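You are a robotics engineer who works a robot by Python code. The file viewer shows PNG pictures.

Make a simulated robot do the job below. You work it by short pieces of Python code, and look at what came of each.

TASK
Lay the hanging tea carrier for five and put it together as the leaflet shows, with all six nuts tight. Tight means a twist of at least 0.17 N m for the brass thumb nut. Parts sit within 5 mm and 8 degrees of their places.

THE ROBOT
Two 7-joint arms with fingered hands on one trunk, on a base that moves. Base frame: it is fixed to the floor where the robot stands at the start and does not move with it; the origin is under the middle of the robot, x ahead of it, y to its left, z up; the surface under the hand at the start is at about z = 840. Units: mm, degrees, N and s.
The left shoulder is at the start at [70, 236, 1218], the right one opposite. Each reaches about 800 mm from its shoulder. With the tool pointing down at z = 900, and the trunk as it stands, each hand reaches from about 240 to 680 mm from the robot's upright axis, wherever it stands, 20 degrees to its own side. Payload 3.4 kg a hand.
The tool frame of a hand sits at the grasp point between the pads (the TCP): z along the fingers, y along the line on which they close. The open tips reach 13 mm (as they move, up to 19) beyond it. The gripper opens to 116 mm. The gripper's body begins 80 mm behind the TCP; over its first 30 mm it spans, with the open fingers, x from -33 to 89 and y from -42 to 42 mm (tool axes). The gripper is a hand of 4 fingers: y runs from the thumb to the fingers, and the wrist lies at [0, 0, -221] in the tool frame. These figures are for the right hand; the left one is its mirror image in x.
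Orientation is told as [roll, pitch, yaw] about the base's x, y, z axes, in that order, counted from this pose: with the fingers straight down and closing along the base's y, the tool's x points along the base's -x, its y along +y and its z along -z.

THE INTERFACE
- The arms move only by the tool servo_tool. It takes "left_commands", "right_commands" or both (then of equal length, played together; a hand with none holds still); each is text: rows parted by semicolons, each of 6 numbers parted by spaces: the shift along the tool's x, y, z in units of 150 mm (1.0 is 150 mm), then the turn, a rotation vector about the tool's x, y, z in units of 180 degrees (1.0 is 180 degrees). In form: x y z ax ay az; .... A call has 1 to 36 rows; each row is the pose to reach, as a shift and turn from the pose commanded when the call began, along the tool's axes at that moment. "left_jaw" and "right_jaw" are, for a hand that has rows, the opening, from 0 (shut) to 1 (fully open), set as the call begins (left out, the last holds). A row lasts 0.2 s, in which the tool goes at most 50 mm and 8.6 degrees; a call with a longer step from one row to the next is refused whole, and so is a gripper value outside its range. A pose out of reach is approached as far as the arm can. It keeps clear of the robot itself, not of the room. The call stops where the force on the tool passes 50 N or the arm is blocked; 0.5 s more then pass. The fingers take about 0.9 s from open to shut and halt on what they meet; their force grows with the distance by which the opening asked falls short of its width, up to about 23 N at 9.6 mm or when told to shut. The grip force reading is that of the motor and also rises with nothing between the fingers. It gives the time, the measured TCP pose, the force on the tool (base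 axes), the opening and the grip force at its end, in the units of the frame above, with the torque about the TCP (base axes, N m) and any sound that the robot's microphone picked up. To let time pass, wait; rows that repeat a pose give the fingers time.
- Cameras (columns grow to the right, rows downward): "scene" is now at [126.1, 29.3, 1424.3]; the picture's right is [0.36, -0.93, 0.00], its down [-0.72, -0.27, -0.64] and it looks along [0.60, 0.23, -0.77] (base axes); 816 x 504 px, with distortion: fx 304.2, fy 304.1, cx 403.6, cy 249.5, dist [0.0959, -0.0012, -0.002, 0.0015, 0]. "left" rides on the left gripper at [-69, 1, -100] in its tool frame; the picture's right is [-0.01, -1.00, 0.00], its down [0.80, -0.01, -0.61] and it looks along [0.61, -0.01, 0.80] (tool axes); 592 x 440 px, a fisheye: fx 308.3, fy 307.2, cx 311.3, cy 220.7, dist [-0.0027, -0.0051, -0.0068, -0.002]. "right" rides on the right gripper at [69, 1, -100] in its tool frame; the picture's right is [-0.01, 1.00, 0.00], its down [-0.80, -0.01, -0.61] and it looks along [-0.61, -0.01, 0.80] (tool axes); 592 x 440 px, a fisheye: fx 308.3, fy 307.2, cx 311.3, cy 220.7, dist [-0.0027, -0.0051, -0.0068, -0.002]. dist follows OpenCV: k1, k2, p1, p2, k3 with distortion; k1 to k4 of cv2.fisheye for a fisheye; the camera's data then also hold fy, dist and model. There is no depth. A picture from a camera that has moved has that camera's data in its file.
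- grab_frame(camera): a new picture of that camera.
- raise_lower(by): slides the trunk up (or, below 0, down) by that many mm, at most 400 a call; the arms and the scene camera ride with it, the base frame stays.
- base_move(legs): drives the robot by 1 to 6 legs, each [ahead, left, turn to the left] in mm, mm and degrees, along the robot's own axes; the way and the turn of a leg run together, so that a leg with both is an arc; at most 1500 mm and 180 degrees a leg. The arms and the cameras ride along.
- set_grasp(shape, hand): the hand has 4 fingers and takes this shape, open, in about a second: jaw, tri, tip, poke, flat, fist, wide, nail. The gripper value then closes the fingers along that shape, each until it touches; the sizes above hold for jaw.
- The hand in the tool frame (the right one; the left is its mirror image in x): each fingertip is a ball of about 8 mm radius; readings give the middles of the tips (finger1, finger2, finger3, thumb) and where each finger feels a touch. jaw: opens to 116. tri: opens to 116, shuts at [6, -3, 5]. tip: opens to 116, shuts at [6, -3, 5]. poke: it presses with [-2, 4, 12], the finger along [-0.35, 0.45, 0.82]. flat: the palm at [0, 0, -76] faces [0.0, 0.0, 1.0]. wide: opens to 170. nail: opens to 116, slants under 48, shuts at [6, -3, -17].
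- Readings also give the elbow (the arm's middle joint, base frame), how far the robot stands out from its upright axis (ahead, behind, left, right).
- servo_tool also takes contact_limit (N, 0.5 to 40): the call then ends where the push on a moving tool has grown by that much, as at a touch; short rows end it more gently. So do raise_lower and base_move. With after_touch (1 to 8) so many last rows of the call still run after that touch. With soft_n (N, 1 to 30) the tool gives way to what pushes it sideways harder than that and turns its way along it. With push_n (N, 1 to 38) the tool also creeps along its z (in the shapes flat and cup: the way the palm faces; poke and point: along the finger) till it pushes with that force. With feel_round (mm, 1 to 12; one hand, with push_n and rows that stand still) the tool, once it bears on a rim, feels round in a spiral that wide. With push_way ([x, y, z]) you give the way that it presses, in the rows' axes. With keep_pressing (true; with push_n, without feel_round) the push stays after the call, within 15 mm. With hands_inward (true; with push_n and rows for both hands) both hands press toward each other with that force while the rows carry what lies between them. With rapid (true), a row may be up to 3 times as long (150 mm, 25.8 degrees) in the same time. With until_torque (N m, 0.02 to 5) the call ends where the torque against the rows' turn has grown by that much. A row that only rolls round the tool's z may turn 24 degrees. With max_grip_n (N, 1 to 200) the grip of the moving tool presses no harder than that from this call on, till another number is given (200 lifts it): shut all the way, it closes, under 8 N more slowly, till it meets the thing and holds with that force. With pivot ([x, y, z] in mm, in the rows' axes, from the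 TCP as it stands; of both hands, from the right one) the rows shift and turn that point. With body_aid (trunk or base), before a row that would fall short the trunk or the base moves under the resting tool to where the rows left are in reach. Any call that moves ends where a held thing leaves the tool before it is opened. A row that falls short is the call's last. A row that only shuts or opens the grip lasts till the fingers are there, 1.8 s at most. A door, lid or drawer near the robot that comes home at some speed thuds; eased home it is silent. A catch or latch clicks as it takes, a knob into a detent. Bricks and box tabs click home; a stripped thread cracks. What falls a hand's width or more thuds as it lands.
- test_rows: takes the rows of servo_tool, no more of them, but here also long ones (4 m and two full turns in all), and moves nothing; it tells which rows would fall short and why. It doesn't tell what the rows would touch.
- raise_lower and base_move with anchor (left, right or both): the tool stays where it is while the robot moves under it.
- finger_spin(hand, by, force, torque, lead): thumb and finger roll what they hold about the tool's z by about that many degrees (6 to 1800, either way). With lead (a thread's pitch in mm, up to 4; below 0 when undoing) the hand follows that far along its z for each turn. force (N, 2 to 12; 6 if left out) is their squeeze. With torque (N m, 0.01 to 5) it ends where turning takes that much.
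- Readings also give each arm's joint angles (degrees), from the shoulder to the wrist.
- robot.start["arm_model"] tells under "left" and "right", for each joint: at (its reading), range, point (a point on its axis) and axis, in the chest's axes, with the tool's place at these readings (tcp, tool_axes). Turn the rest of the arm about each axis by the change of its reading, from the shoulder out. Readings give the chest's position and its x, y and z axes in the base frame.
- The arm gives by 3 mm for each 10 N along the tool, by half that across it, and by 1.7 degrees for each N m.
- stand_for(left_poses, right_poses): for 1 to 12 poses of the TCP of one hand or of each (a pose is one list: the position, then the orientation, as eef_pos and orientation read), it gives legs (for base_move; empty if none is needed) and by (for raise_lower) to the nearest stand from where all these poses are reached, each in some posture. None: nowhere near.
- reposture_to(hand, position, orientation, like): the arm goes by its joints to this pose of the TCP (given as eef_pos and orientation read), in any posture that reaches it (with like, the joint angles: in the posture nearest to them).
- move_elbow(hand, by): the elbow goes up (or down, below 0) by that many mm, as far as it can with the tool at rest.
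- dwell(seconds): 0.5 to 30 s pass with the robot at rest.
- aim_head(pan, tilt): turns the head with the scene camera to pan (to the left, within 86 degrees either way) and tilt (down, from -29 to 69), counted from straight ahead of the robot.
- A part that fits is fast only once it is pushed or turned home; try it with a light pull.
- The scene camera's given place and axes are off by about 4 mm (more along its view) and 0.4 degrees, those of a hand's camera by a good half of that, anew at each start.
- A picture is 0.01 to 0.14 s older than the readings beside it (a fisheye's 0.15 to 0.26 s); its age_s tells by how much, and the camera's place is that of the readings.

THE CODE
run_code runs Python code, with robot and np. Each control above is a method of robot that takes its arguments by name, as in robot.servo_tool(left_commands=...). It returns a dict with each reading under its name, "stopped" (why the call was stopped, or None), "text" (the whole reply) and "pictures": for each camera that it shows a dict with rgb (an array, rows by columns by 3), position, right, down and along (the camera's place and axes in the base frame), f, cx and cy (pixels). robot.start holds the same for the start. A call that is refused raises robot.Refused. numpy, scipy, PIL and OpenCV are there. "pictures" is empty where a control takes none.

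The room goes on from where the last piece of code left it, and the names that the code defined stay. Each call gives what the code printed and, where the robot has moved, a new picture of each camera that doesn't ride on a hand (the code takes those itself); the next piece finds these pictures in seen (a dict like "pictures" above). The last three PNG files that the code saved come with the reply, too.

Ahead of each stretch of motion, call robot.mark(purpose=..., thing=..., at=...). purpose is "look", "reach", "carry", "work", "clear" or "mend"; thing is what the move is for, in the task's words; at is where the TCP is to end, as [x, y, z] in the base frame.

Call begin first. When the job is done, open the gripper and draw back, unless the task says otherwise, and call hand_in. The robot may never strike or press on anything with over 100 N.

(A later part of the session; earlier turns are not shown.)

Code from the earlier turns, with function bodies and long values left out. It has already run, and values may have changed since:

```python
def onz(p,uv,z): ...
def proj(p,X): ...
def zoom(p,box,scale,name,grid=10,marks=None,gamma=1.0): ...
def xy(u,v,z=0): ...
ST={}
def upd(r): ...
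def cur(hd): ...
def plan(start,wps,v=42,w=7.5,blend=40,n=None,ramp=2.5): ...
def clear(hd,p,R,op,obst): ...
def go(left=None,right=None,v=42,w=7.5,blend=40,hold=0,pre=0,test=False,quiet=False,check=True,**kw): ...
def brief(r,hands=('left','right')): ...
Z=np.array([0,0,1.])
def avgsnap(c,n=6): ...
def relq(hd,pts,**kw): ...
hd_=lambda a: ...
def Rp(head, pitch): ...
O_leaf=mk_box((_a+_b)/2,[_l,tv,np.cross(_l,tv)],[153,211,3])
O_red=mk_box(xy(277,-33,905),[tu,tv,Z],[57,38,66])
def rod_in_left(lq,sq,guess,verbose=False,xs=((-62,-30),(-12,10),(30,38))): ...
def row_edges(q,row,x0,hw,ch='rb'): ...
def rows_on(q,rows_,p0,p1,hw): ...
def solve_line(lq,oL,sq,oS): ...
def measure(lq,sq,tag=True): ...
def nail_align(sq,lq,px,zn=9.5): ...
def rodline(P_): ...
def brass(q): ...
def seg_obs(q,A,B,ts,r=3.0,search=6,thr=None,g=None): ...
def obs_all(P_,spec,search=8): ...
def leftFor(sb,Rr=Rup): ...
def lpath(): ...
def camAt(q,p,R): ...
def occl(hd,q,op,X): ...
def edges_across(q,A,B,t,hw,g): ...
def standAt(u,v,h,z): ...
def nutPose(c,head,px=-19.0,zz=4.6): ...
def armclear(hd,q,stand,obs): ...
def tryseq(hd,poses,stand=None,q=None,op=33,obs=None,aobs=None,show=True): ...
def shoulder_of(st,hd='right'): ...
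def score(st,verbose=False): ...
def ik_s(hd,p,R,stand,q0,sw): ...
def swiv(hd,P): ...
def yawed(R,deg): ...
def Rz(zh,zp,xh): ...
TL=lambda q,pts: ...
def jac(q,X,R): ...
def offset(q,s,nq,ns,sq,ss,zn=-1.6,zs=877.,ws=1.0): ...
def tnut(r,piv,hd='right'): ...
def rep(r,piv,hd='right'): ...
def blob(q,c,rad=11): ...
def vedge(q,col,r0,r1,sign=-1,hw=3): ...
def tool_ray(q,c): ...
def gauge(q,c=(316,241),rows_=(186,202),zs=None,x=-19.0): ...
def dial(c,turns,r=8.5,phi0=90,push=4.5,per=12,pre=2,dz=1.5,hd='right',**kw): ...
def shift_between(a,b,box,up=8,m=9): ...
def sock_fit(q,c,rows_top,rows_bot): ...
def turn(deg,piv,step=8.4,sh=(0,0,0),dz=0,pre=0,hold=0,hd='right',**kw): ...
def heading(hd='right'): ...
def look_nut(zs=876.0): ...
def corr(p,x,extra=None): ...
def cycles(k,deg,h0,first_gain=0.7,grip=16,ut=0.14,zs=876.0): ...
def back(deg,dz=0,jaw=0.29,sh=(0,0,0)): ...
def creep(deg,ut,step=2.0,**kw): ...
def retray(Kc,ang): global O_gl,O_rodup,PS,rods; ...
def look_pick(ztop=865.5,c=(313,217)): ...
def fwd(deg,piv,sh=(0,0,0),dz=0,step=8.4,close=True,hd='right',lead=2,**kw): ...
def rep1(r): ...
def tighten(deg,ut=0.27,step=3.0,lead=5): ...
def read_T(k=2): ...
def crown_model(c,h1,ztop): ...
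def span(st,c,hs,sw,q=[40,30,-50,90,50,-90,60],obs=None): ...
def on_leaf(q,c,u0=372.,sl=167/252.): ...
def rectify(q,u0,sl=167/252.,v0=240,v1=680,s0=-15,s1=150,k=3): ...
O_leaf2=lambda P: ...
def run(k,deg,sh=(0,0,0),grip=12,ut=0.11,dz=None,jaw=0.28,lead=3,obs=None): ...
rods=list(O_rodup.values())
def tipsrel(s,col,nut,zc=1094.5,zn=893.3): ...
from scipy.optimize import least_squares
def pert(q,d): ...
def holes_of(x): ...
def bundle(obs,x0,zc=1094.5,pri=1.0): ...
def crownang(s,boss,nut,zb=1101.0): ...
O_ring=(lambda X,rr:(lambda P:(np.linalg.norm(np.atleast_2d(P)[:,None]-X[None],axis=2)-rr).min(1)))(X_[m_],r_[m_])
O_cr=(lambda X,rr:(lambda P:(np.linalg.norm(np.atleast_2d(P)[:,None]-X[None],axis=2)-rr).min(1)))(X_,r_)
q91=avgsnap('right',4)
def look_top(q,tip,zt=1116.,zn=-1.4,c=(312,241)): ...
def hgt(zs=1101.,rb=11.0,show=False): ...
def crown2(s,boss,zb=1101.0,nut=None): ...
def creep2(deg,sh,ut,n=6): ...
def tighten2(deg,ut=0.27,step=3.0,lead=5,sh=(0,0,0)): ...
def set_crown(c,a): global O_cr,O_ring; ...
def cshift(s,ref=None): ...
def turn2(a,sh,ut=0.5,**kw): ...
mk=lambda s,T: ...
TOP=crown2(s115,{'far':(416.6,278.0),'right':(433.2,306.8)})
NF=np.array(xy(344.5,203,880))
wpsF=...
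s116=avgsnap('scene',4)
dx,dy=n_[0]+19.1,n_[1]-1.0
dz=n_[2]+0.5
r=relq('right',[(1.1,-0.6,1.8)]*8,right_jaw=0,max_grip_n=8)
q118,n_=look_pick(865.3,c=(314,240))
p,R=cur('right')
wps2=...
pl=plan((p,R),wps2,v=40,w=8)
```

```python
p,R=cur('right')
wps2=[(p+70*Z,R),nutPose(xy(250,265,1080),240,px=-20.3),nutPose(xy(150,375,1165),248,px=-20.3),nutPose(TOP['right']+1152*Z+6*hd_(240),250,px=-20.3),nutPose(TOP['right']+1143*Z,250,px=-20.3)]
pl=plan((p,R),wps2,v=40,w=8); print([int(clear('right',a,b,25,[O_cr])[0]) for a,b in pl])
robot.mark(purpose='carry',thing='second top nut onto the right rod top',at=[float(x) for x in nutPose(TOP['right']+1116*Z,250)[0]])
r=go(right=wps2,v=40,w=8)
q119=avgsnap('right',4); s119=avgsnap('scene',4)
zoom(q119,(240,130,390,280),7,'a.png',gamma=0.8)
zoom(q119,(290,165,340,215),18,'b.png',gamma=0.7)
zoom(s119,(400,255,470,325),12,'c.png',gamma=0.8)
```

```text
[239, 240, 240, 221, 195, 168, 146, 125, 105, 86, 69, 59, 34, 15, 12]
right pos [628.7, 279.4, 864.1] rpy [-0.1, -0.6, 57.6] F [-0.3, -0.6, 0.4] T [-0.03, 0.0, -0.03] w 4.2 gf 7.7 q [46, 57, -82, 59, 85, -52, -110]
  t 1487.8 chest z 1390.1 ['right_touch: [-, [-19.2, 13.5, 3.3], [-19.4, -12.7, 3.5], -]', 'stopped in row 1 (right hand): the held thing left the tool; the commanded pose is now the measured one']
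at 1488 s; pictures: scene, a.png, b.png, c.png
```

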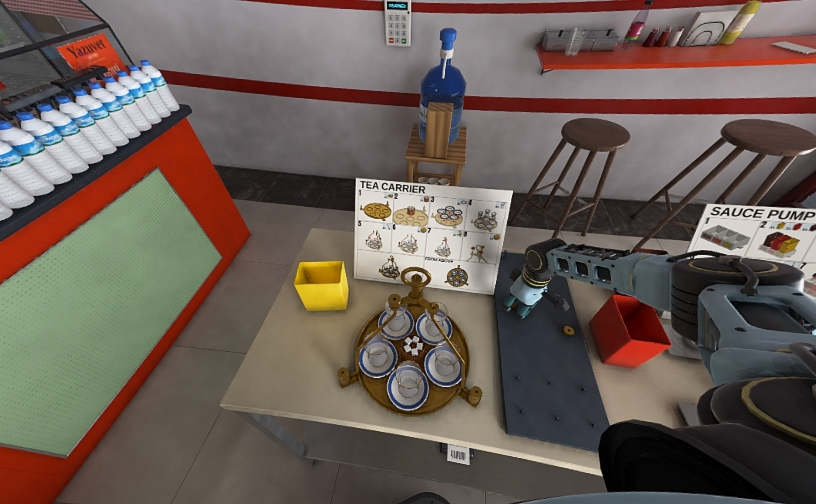

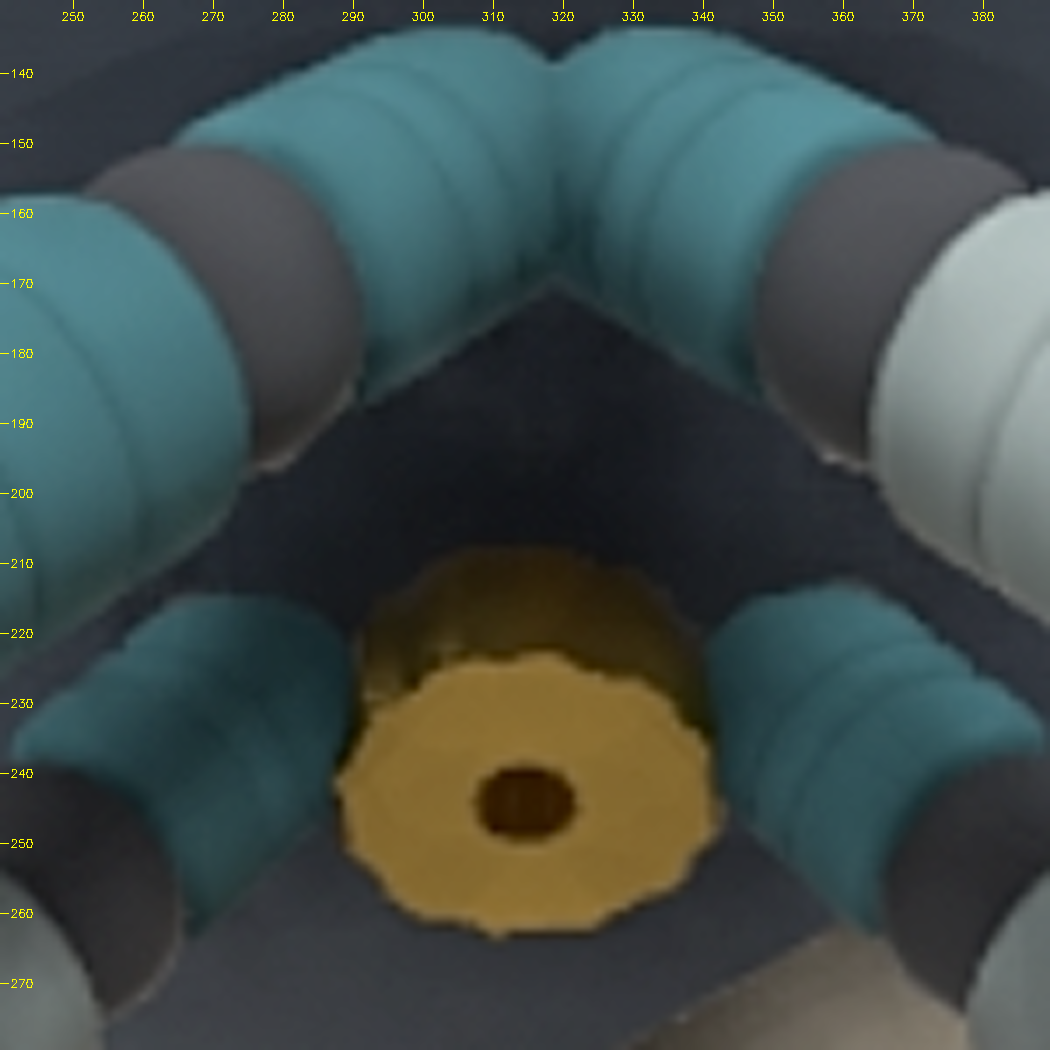

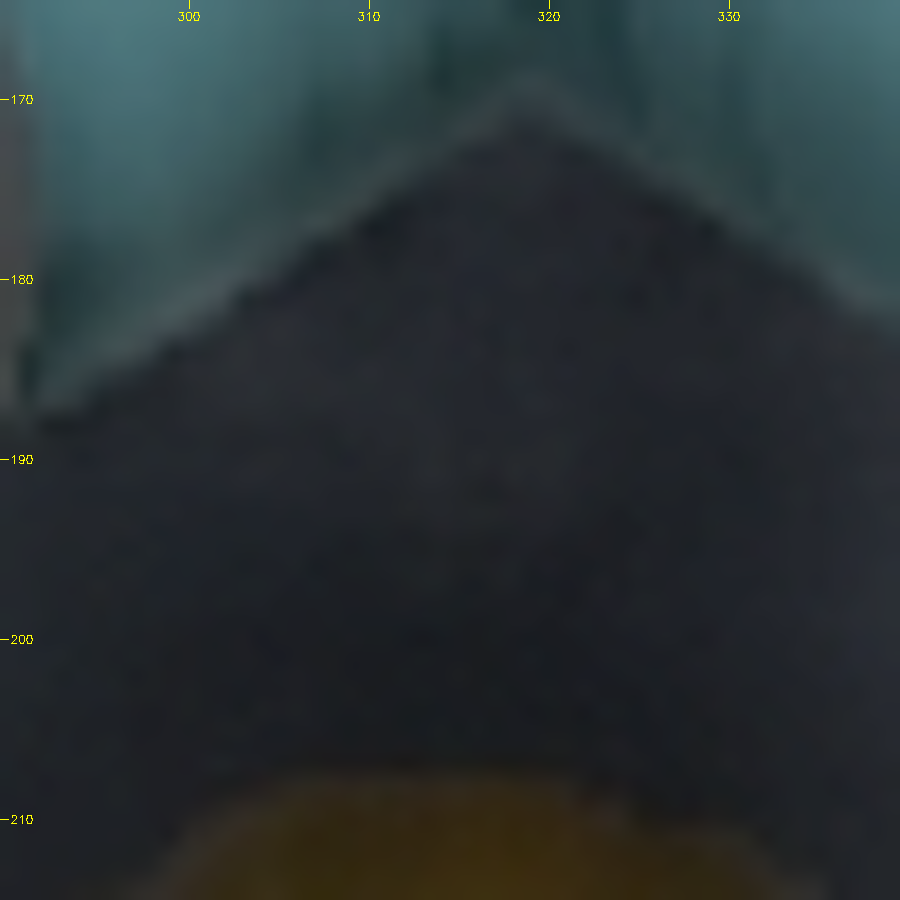

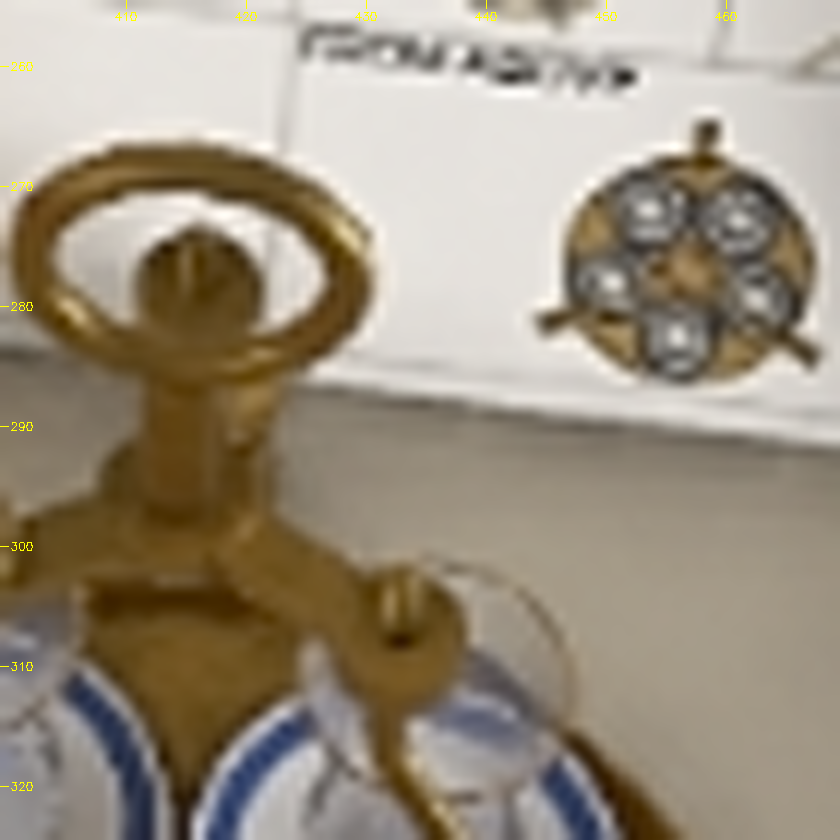

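```python
print(blob(q118,blob(q118,(314,243),14)),blob(q119,blob(q119,(314,243),14)))
r=upd(robot.dwell(seconds=1.0)); print(ST['right_touch'],ST['right_fingertips'],ST['right_finger_force'])
q120,n_=look_pick(865.3,c=(314,243))
```

```text
[314.8 242.8] [314.6 244.4]
[None, [-19.2, 13.0, 3.9], [-20.4, -12.3, 5.0], None] [[18.8, 7.1, 4.2], [-19.1, 18.1, 3.9], [-19.3, -16.9, 4.5], [18.7, -3.6, 4.4]] 7.7
[314.6 244.4] nut [-21.8   1.2  -1.1] [342.8 204.1 865.3]
at 1489 s; pictures: scene, b.png
```

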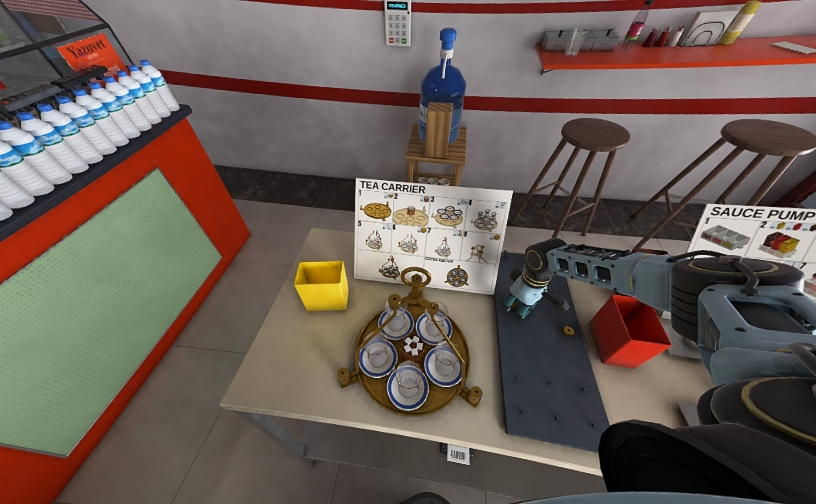

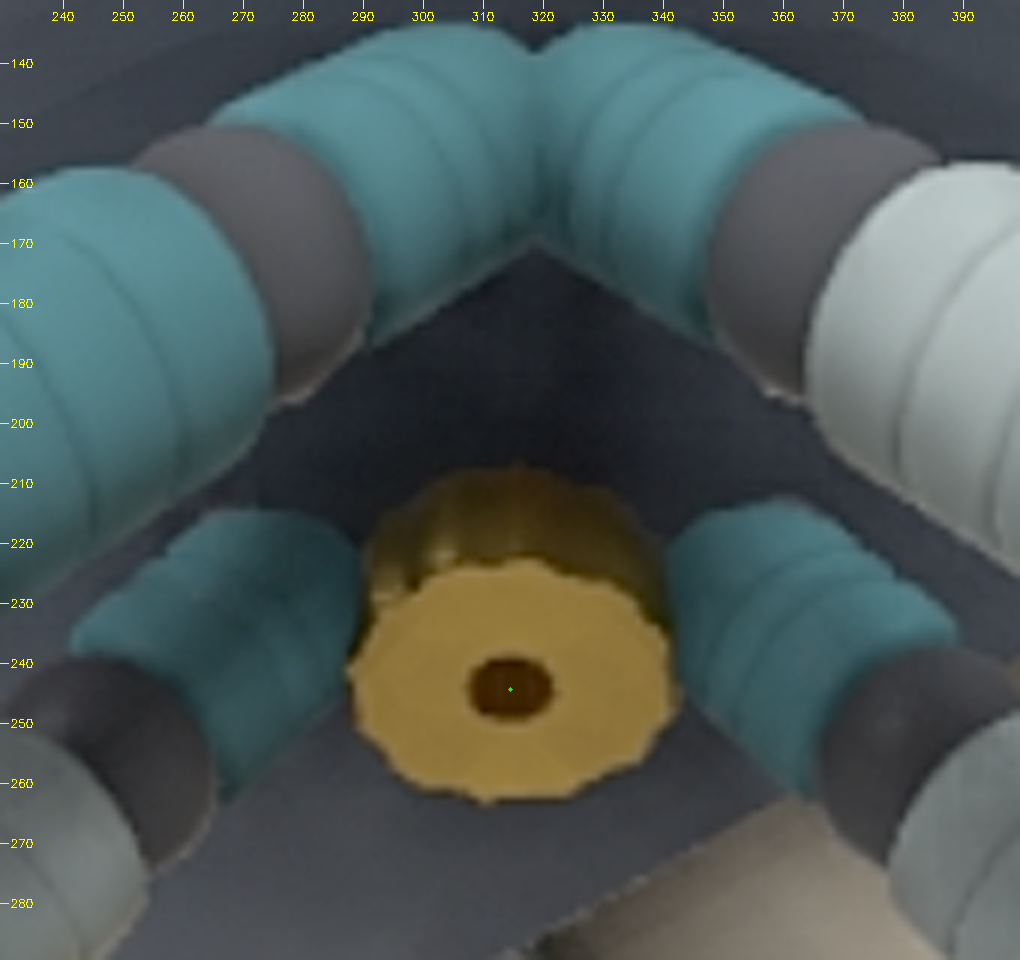

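```python
p,R=cur('right')
wps2=[(p+70*Z,R),nutPose(xy(250,265,1080),240,px=-21.3),nutPose(xy(150,375,1165),248,px=-21.3),nutPose(TOP['right']+1152*Z+6*hd_(240),250,px=-21.3),nutPose(TOP['right']+1143*Z,250,px=-21.3)]
r=go(right=wps2,v=38,w=8)
q119=avgsnap('right',4); s119=avgsnap('scene',4)
zoom(q119,(240,130,390,280),7,'a.png',gamma=0.8)
zoom(q119,(290,165,340,215),18,'b.png',gamma=0.7)
zoom(s119,(400,255,470,325),12,'c.png',gamma=0.8)
```

```text
right pos [411.2, 466.8, 1147.0] rpy [0.0, 0.0, 77.8] F [-0.4, -0.2, -0.3] T [0.02, 0.0, 0.01] w 4.2 gf 7.1 q [68, 59, -71, 127, 81, -96, -66]
  t 1493.1 chest z 1390.4 ['right_touch: [-, [-20.9, 12.4, 3.6], [-20.2, -11.8, 4.3], -]']
at 1493 s; pictures: scene, a.png, b.png, c.png
```

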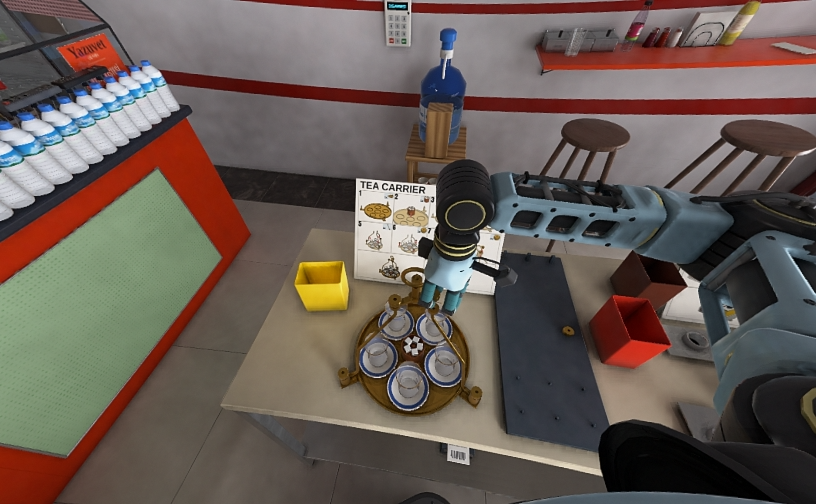

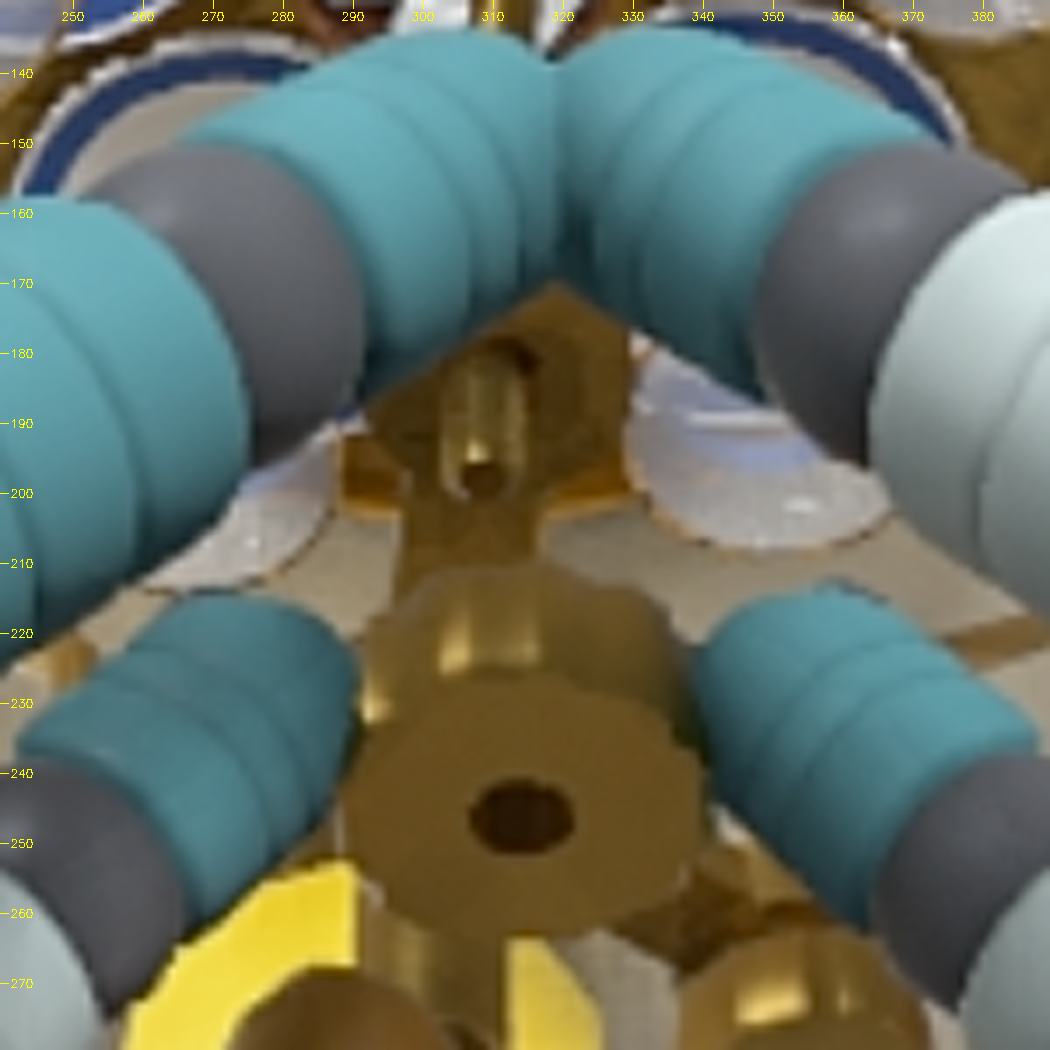

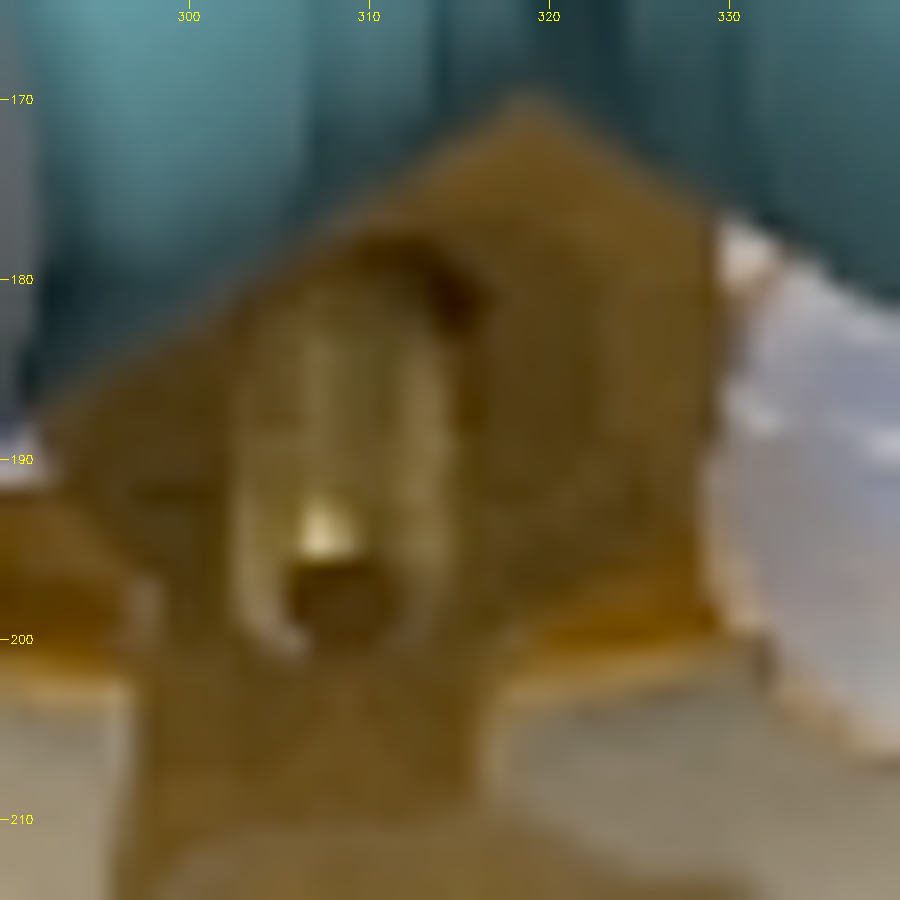

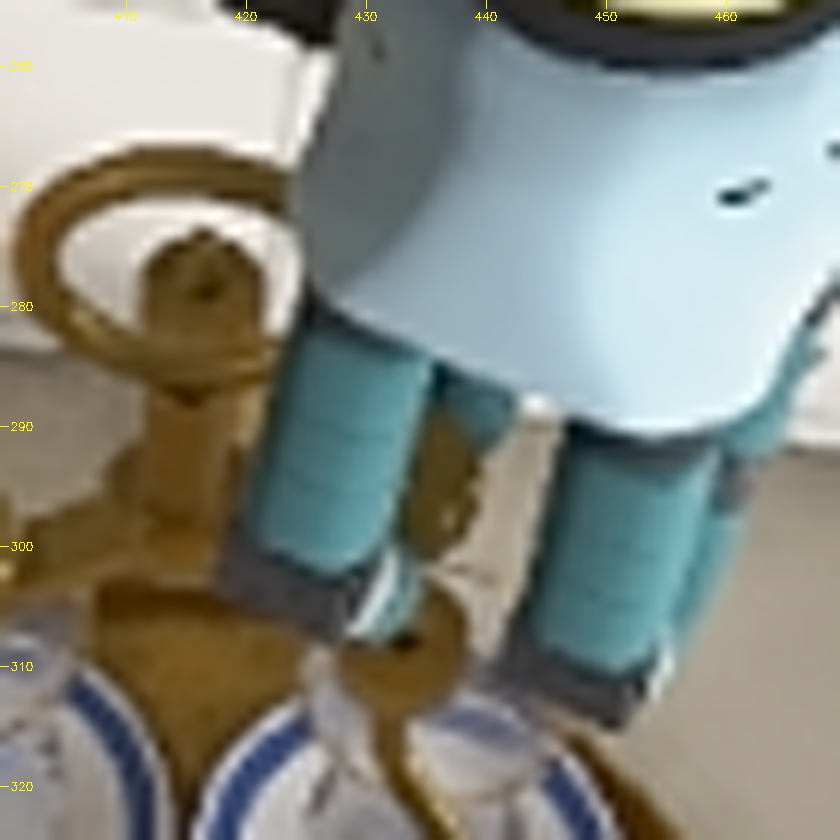

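```python
o_=look_top(q119,(308.4,197.8),1116,zn=-1.1,c=(314,246))
zs=[3,8,12,15,17,19,21,23,24.5,26,27.5,29,30.5]
r=relq('right',[((o_[0]-0.2)*min(1,(i+1)/2),o_[1]*min(1,(i+1)/2),z) for i,z in enumerate(zs)],contact_limit=3.5); brief(r,('right',))
q121=hgt(show=True); s121=avgsnap('scene',4); zoom(s121,(400,255,470,325),12,'c.png',gamma=0.8)
```

```text
hole [314.  246.4] nut [-23.    0.9  -1.1] stud [-18.5  -1.6  31. ] offset [ 4.5 -2.5 32.1] stud uv [ 149.   420.2 1116. ]
right pos [414.2, 461.6, 1129.0] rpy [0.0, 0.0, 77.8] F [0.1, -0.8, -0.3] T [-0.04, -0.02, -0.02] w 4.0 gf 7.8 q [66, 60, -72, 127, 79, -94, -67]
  t 1495.3 chest z 1390.4 ['right_touch: [-, [-20.6, 11.1, 4.3], [-21.0, -9.9, 2.9], -]', "stopped in row 9 (right hand): the force on the tool changed by as much as was asked; the commanded pose now lies on the row's line, as far along as the tool got"]
   look [337.7 237.9] 187.3 nut [-21.5  11.6   2.6] height 25.36 rows 50.6
at 1495 s; pictures: scene, a.png, c.png
```

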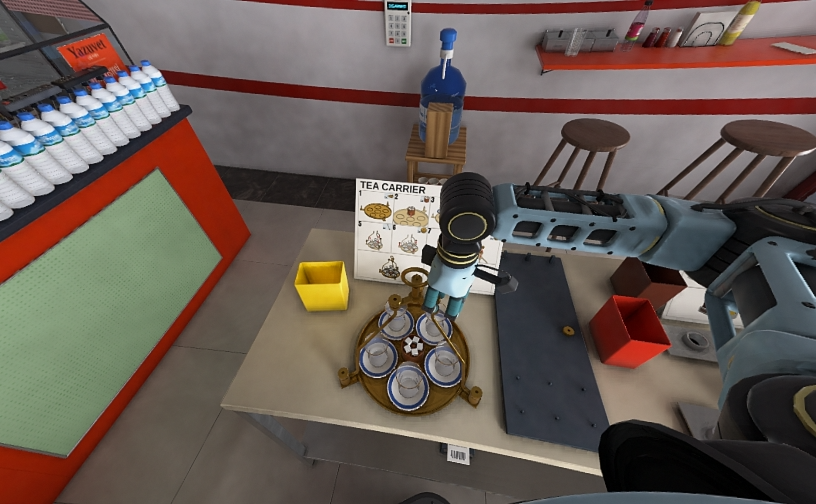

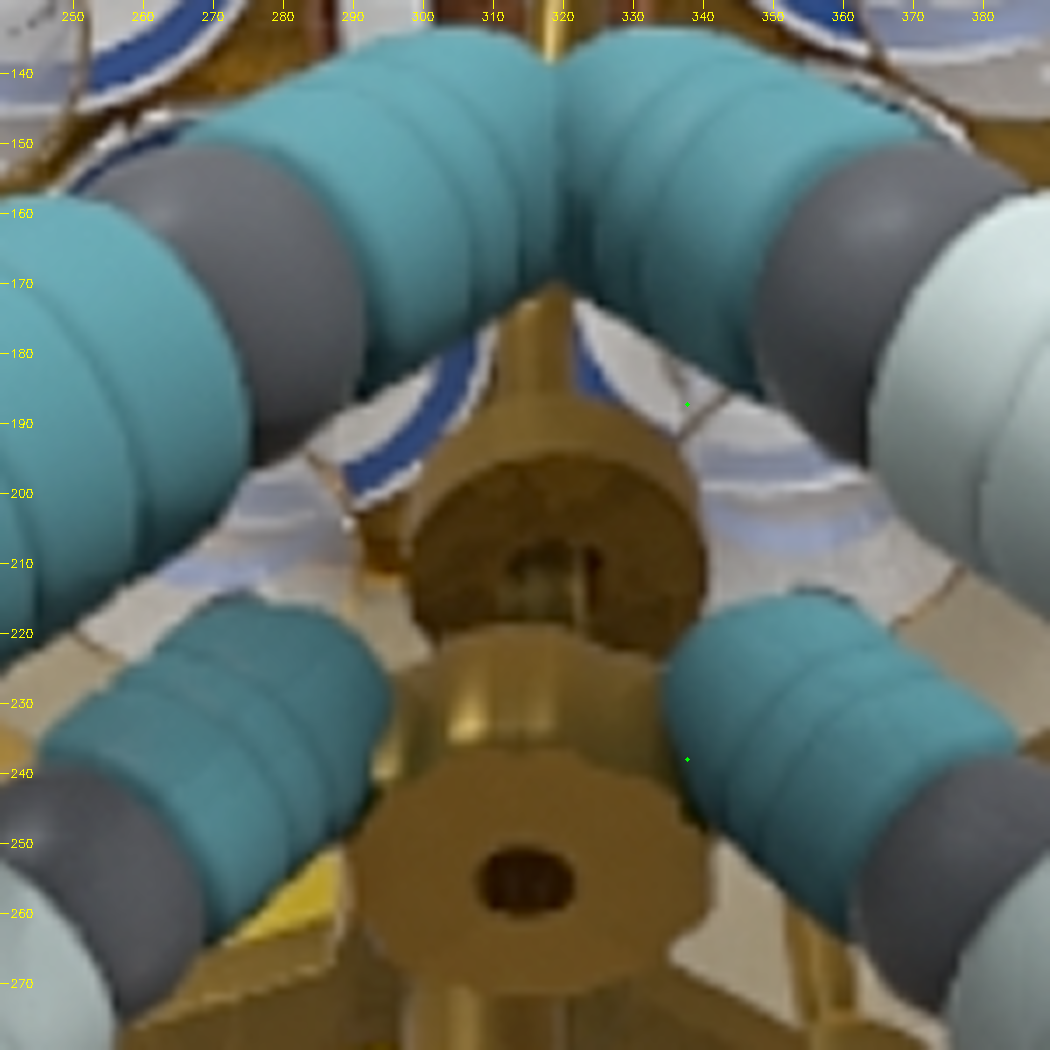

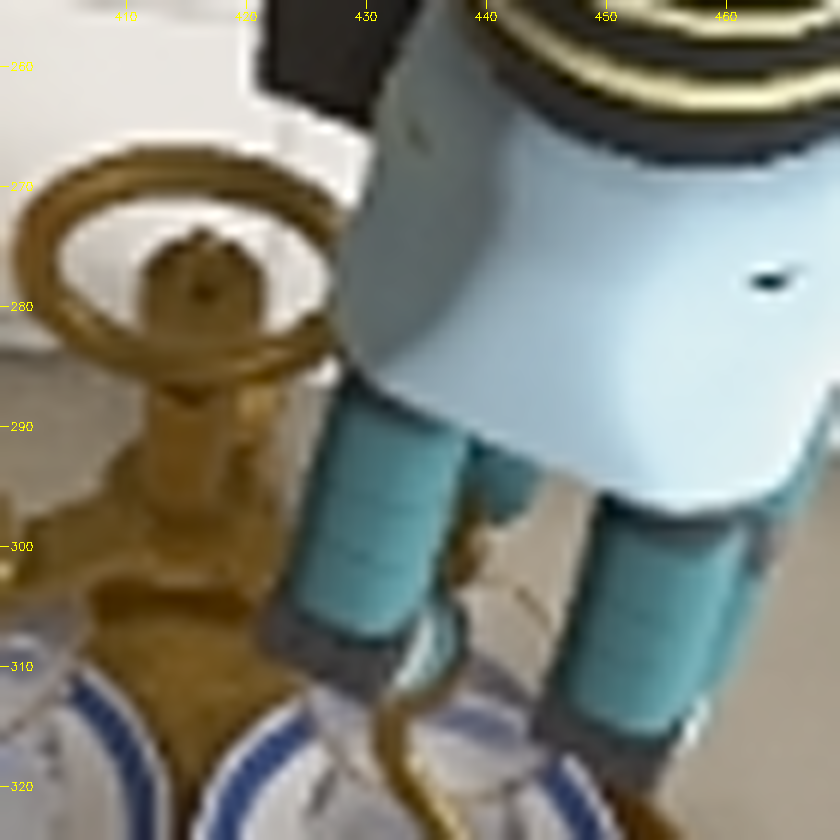

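```python
q122=avgsnap('right',4); print(blob(q122,blob(q122,(314,255),12)),blob(q121,blob(q121,(314,255),12)))
def tproj(q,X):
    p,R=q['tcp']; return proj(q,p+np.atleast_2d(X)@R.T)
def nutrows(q,x,y,z,t,Rn,h):
    c,s=np.cos(np.radians(t)),np.sin(np.radians(t)); ex=np.array([c,0,-s]); ez=np.array([s,0,c]); o=np.array([x,y,z])
    P=tproj(q,[o,o+Rn*ex,o-Rn*ex,o+Rn*ex+h*ez,o+[0,Rn,0],o-[0,Rn,0]]); return np.r_[P[0],P[1:4,1],P[4,0]-P[5,0]]
s_=least_squares(lambda z:nutrows(q91,z[0],z[1],-1.4,0,z[2],z[3])-np.array([311.8,241.3,220.7,260,205,53.5]),[-19,0,12.3,10]); print(s_.x,s_.fun); Rn,hn=s_.x[2:]
for nm,q_,ob_ in (('hover',q119,[314.0,246.4,225.8,263.7,210.0,52.3]),('now',q122,[314.3,255.3,236.3,271.7,218.8,51.5])):
    s_=least_squares(lambda z:np.r_[nutrows(q_,*z,Rn,hn)-np.array(ob_),(z[2]+1.1)/1.5],[-25,0,-1,0]); x=s_.x
    print(nm,np.round(x,2),np.round(s_.fun,1),'bottom x %.1f'%(x[0]+15*np.sin(np.radians(x[3]))))
p,R=q122['tcp']
print('boss',np.round(R.T@(onz(q122,(319.7,194.3),1101)-p)-[11,0,0],1),'stud base',np.round(R.T@(onz(q122,(317.2,212.8),1101)-p),1))
p,R=q119['tcp']; print('hover: stud base',np.round(R.T@(onz(q119,(308.6,184),1101)-p),1))
zoom(q122,(280,180,355,280),10,'a.png',gamma=0.6)
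```

```text
[314.6 255.5] [314.6 255.5]
[-19.7  -0.1  11.5  11. ] [ 0.   0.1 -0.4  0.3  0.  -0.2]
hover [-22.8   0.9  -1.1   1.4] [ 0.  -0.4  0.2  0.2  0.   0.1  0. ] bottom x -22.5
now [-27.6   1.   -1.8   2.6] [-0.  -0.4 -0.1 -0.2  0.6 -0.1 -0.4] bottom x -26.9
boss [-25.5   4.1  28. ] stud base [-25.9   2.9  28. ]
hover: stud base [-19.2  -1.6  46. ]
at 1495 s; pictures: a.png
```

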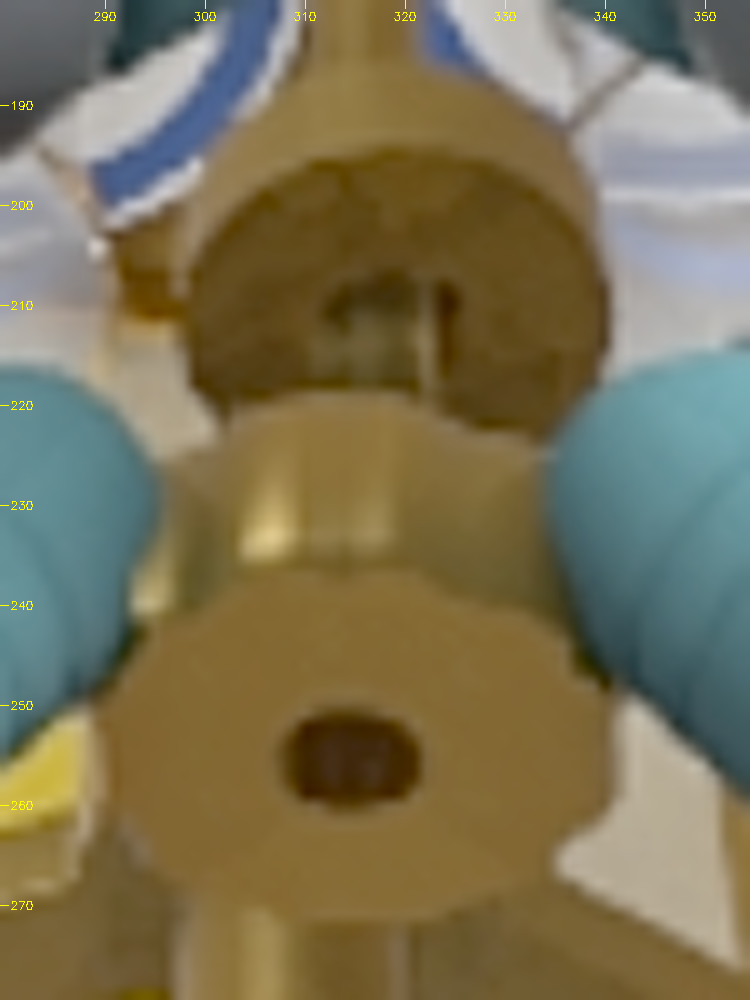

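```python
r=relq('right',[(0,0,-0.8),(1.0,1.7,-0.8)]); brief(r,('right',))
q123=avgsnap('right',4); h_=blob(q123,blob(q123,(314,255),12)); print(h_, shift_between(q122,q123,(303,188,336,216)))
zoom(q123,(280,180,355,280),10,'a.png',gamma=0.6)
```

```text
right pos [414.3, 462.5, 1130.4] rpy [0.0, 0.0, 77.8] F [0.9, -0.3, 0.6] T [-0.02, 0.01, -0.01] w 4.0 gf 7.9 q [66, 60, -72, 127, 79, -94, -67]
  t 1496.0 chest z 1390.4 ['right_touch: [-, [-21.1, 11.0, 3.4], [-20.9, -9.7, 2.9], -]']
[314.5 255.5] (array([ 0. , -0.9]), 0.97)
at 1496 s; pictures: scene, a.png
```

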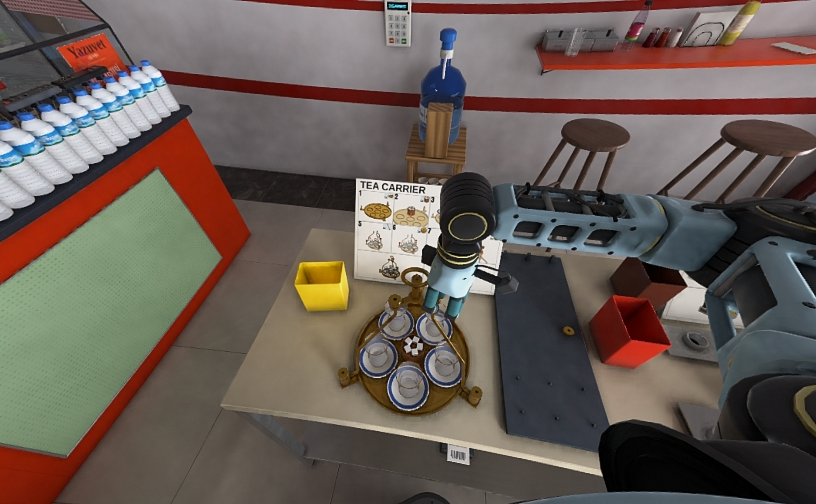

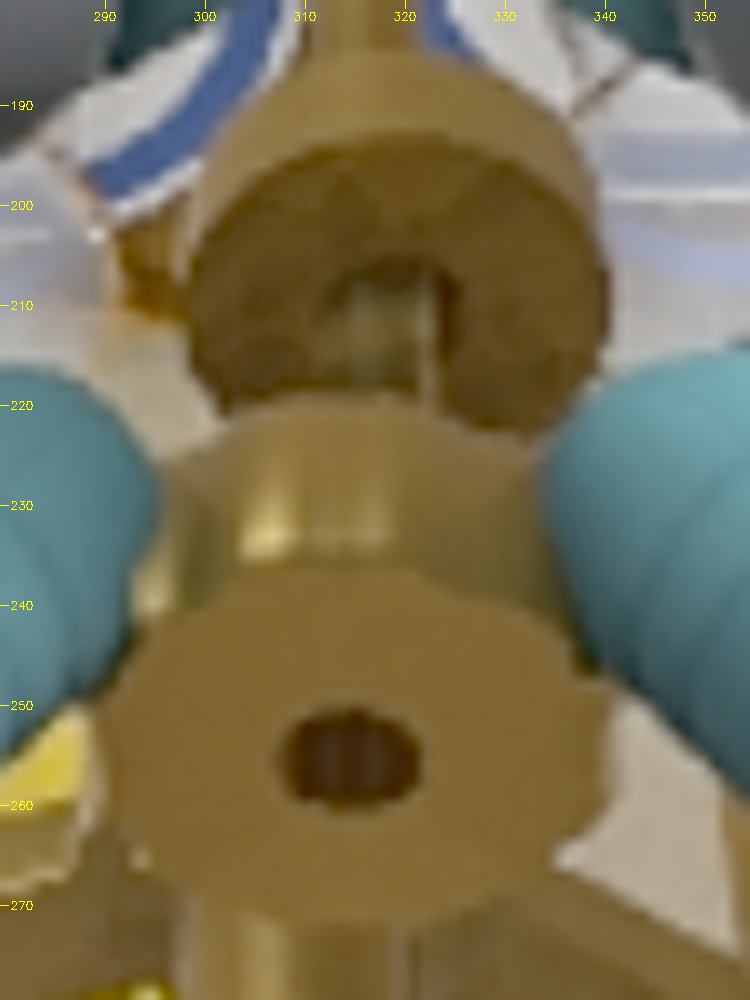

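```python
r=relq('right',[(0.8,1.5,0),(0.8,1.5,0)]); brief(r,('right',))
q124=avgsnap('right',4); h_=blob(q124,blob(q124,(314,255),12)); print(h_, shift_between(q122,q124,(303,188,336,216)))
zoom(q124,(280,180,355,280),10,'a.png',gamma=0.6)
```

```text
right pos [411.6, 459.8, 1129.3] rpy [0.0, 0.0, 77.8] F [0.4, 0.1, -1.4] T [-0.03, 0.02, -0.01] w 4.0 gf 7.8 q [66, 61, -72, 128, 79, -94, -66]
  t 1496.5 chest z 1390.4 ['right_touch: [-, [-20.5, 10.7, 3.3], [-20.6, -9.8, 3.4], -]']
[314.5 255.5] (array([-1.8,  0. ]), 0.94)
at 1497 s; pictures: scene, a.png
```

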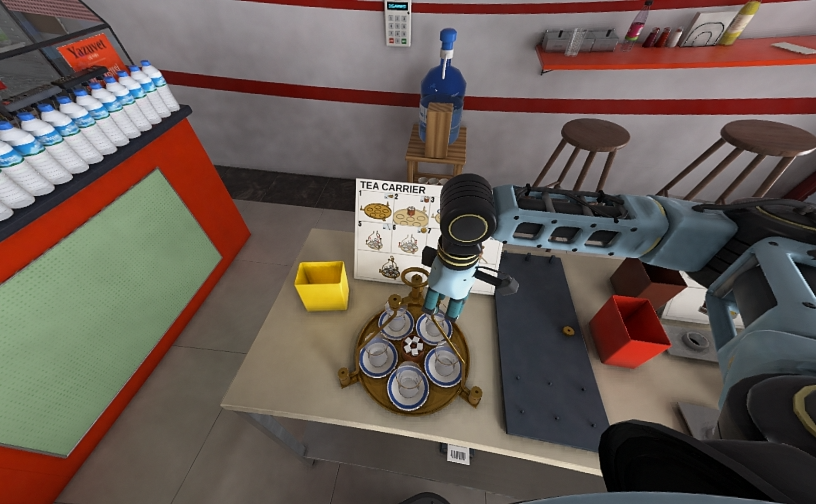

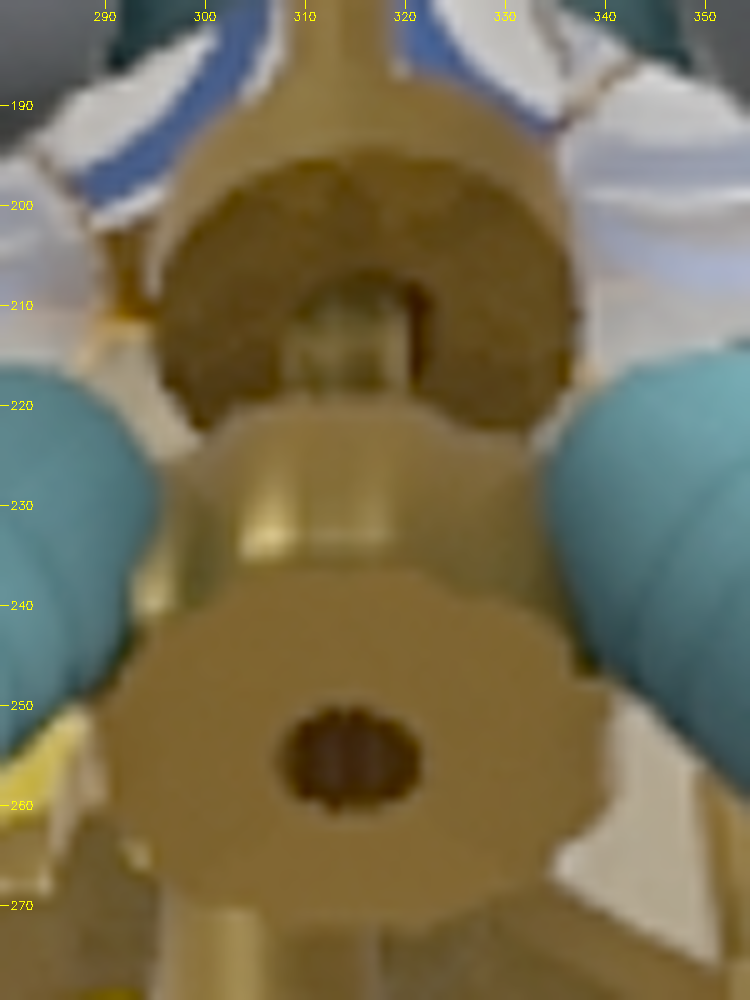

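```python
zs=[1,2,3,4.5,6,7.5,9,10]
r=relq('right',[(0.2,0,z) for z in zs],contact_limit=2.8); brief(r,('right',))
q125=avgsnap('right',4); h_=blob(q125,blob(q125,(314,255),12)); print(h_)
zoom(q125,(270,180,360,285),10,'a.png',gamma=0.6)
```

```text
right pos [411.7, 458.9, 1120.1] rpy [0.0, 0.0, 77.8] F [0.8, 0.2, -0.1] T [-0.03, 0.02, -0.04] w 3.8 gf 7.0 q [65, 61, -73, 128, 77, -93, -67]
  t 1498.4 chest z 1390.4 ['right_touch: [-, [-21.1, 9.2, 3.8], [-20.4, -9.5, 3.0], -]']
[314.2 256.7]
at 1498 s; pictures: scene, a.png
```

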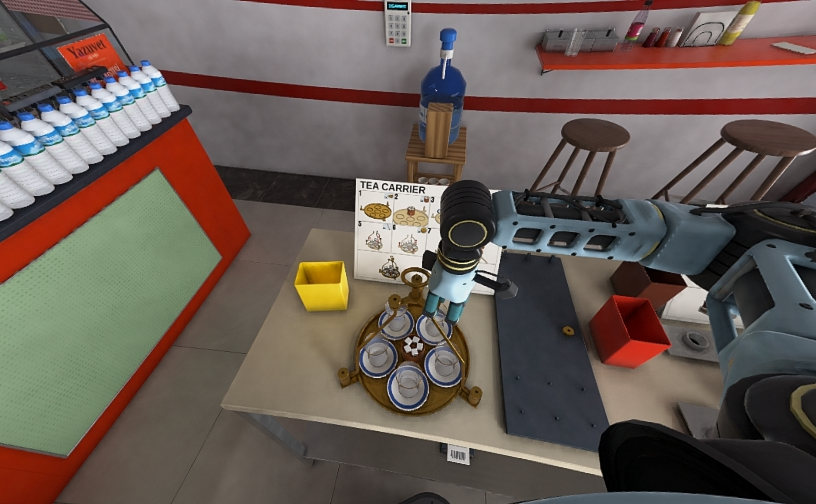

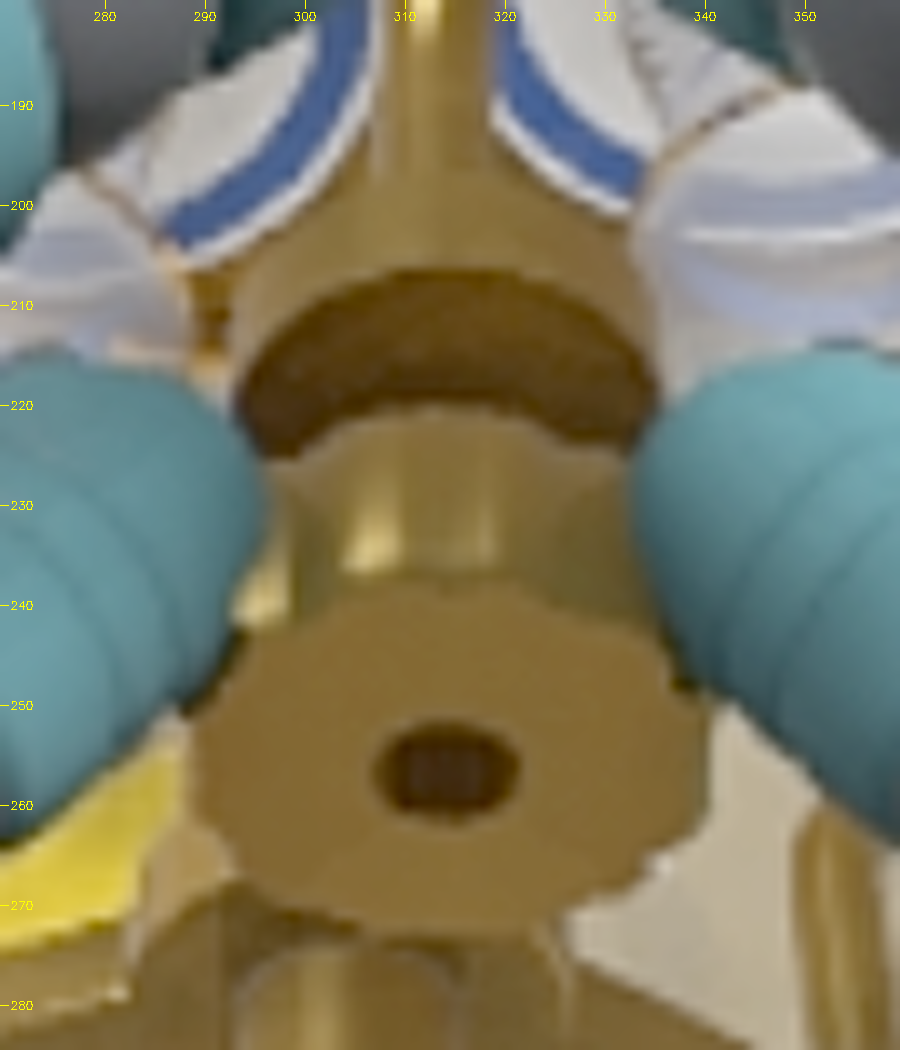

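```python
robot.mark(purpose='work',thing='right top nut (screw it down)',at=[float(x) for x in nutPose(TOP['right']+1115*Z,266)[0]])
piv=np.array([-19.1,0.2])
r=turn(-16,piv,step=8,pre=1,sh=(-8.0,0,0),right_jaw=0.275); rep1(r); print(ST['right_eef_pos'])
q126=hgt(show=True)
```

```text
t 1500.9 head 266 F [ 0.3 -0.5 -0.2] Tn -0.03 touch None elb [ 129.   99. 1330.] q7 -83.4 
[418.2, 468.2, 1120.1]
   look [314.5 242.4] 192.6 nut [-18.9   1.1  -3.2] height 22.24 rows 49.8
at 1501 s; pictures: scene, a.png
```

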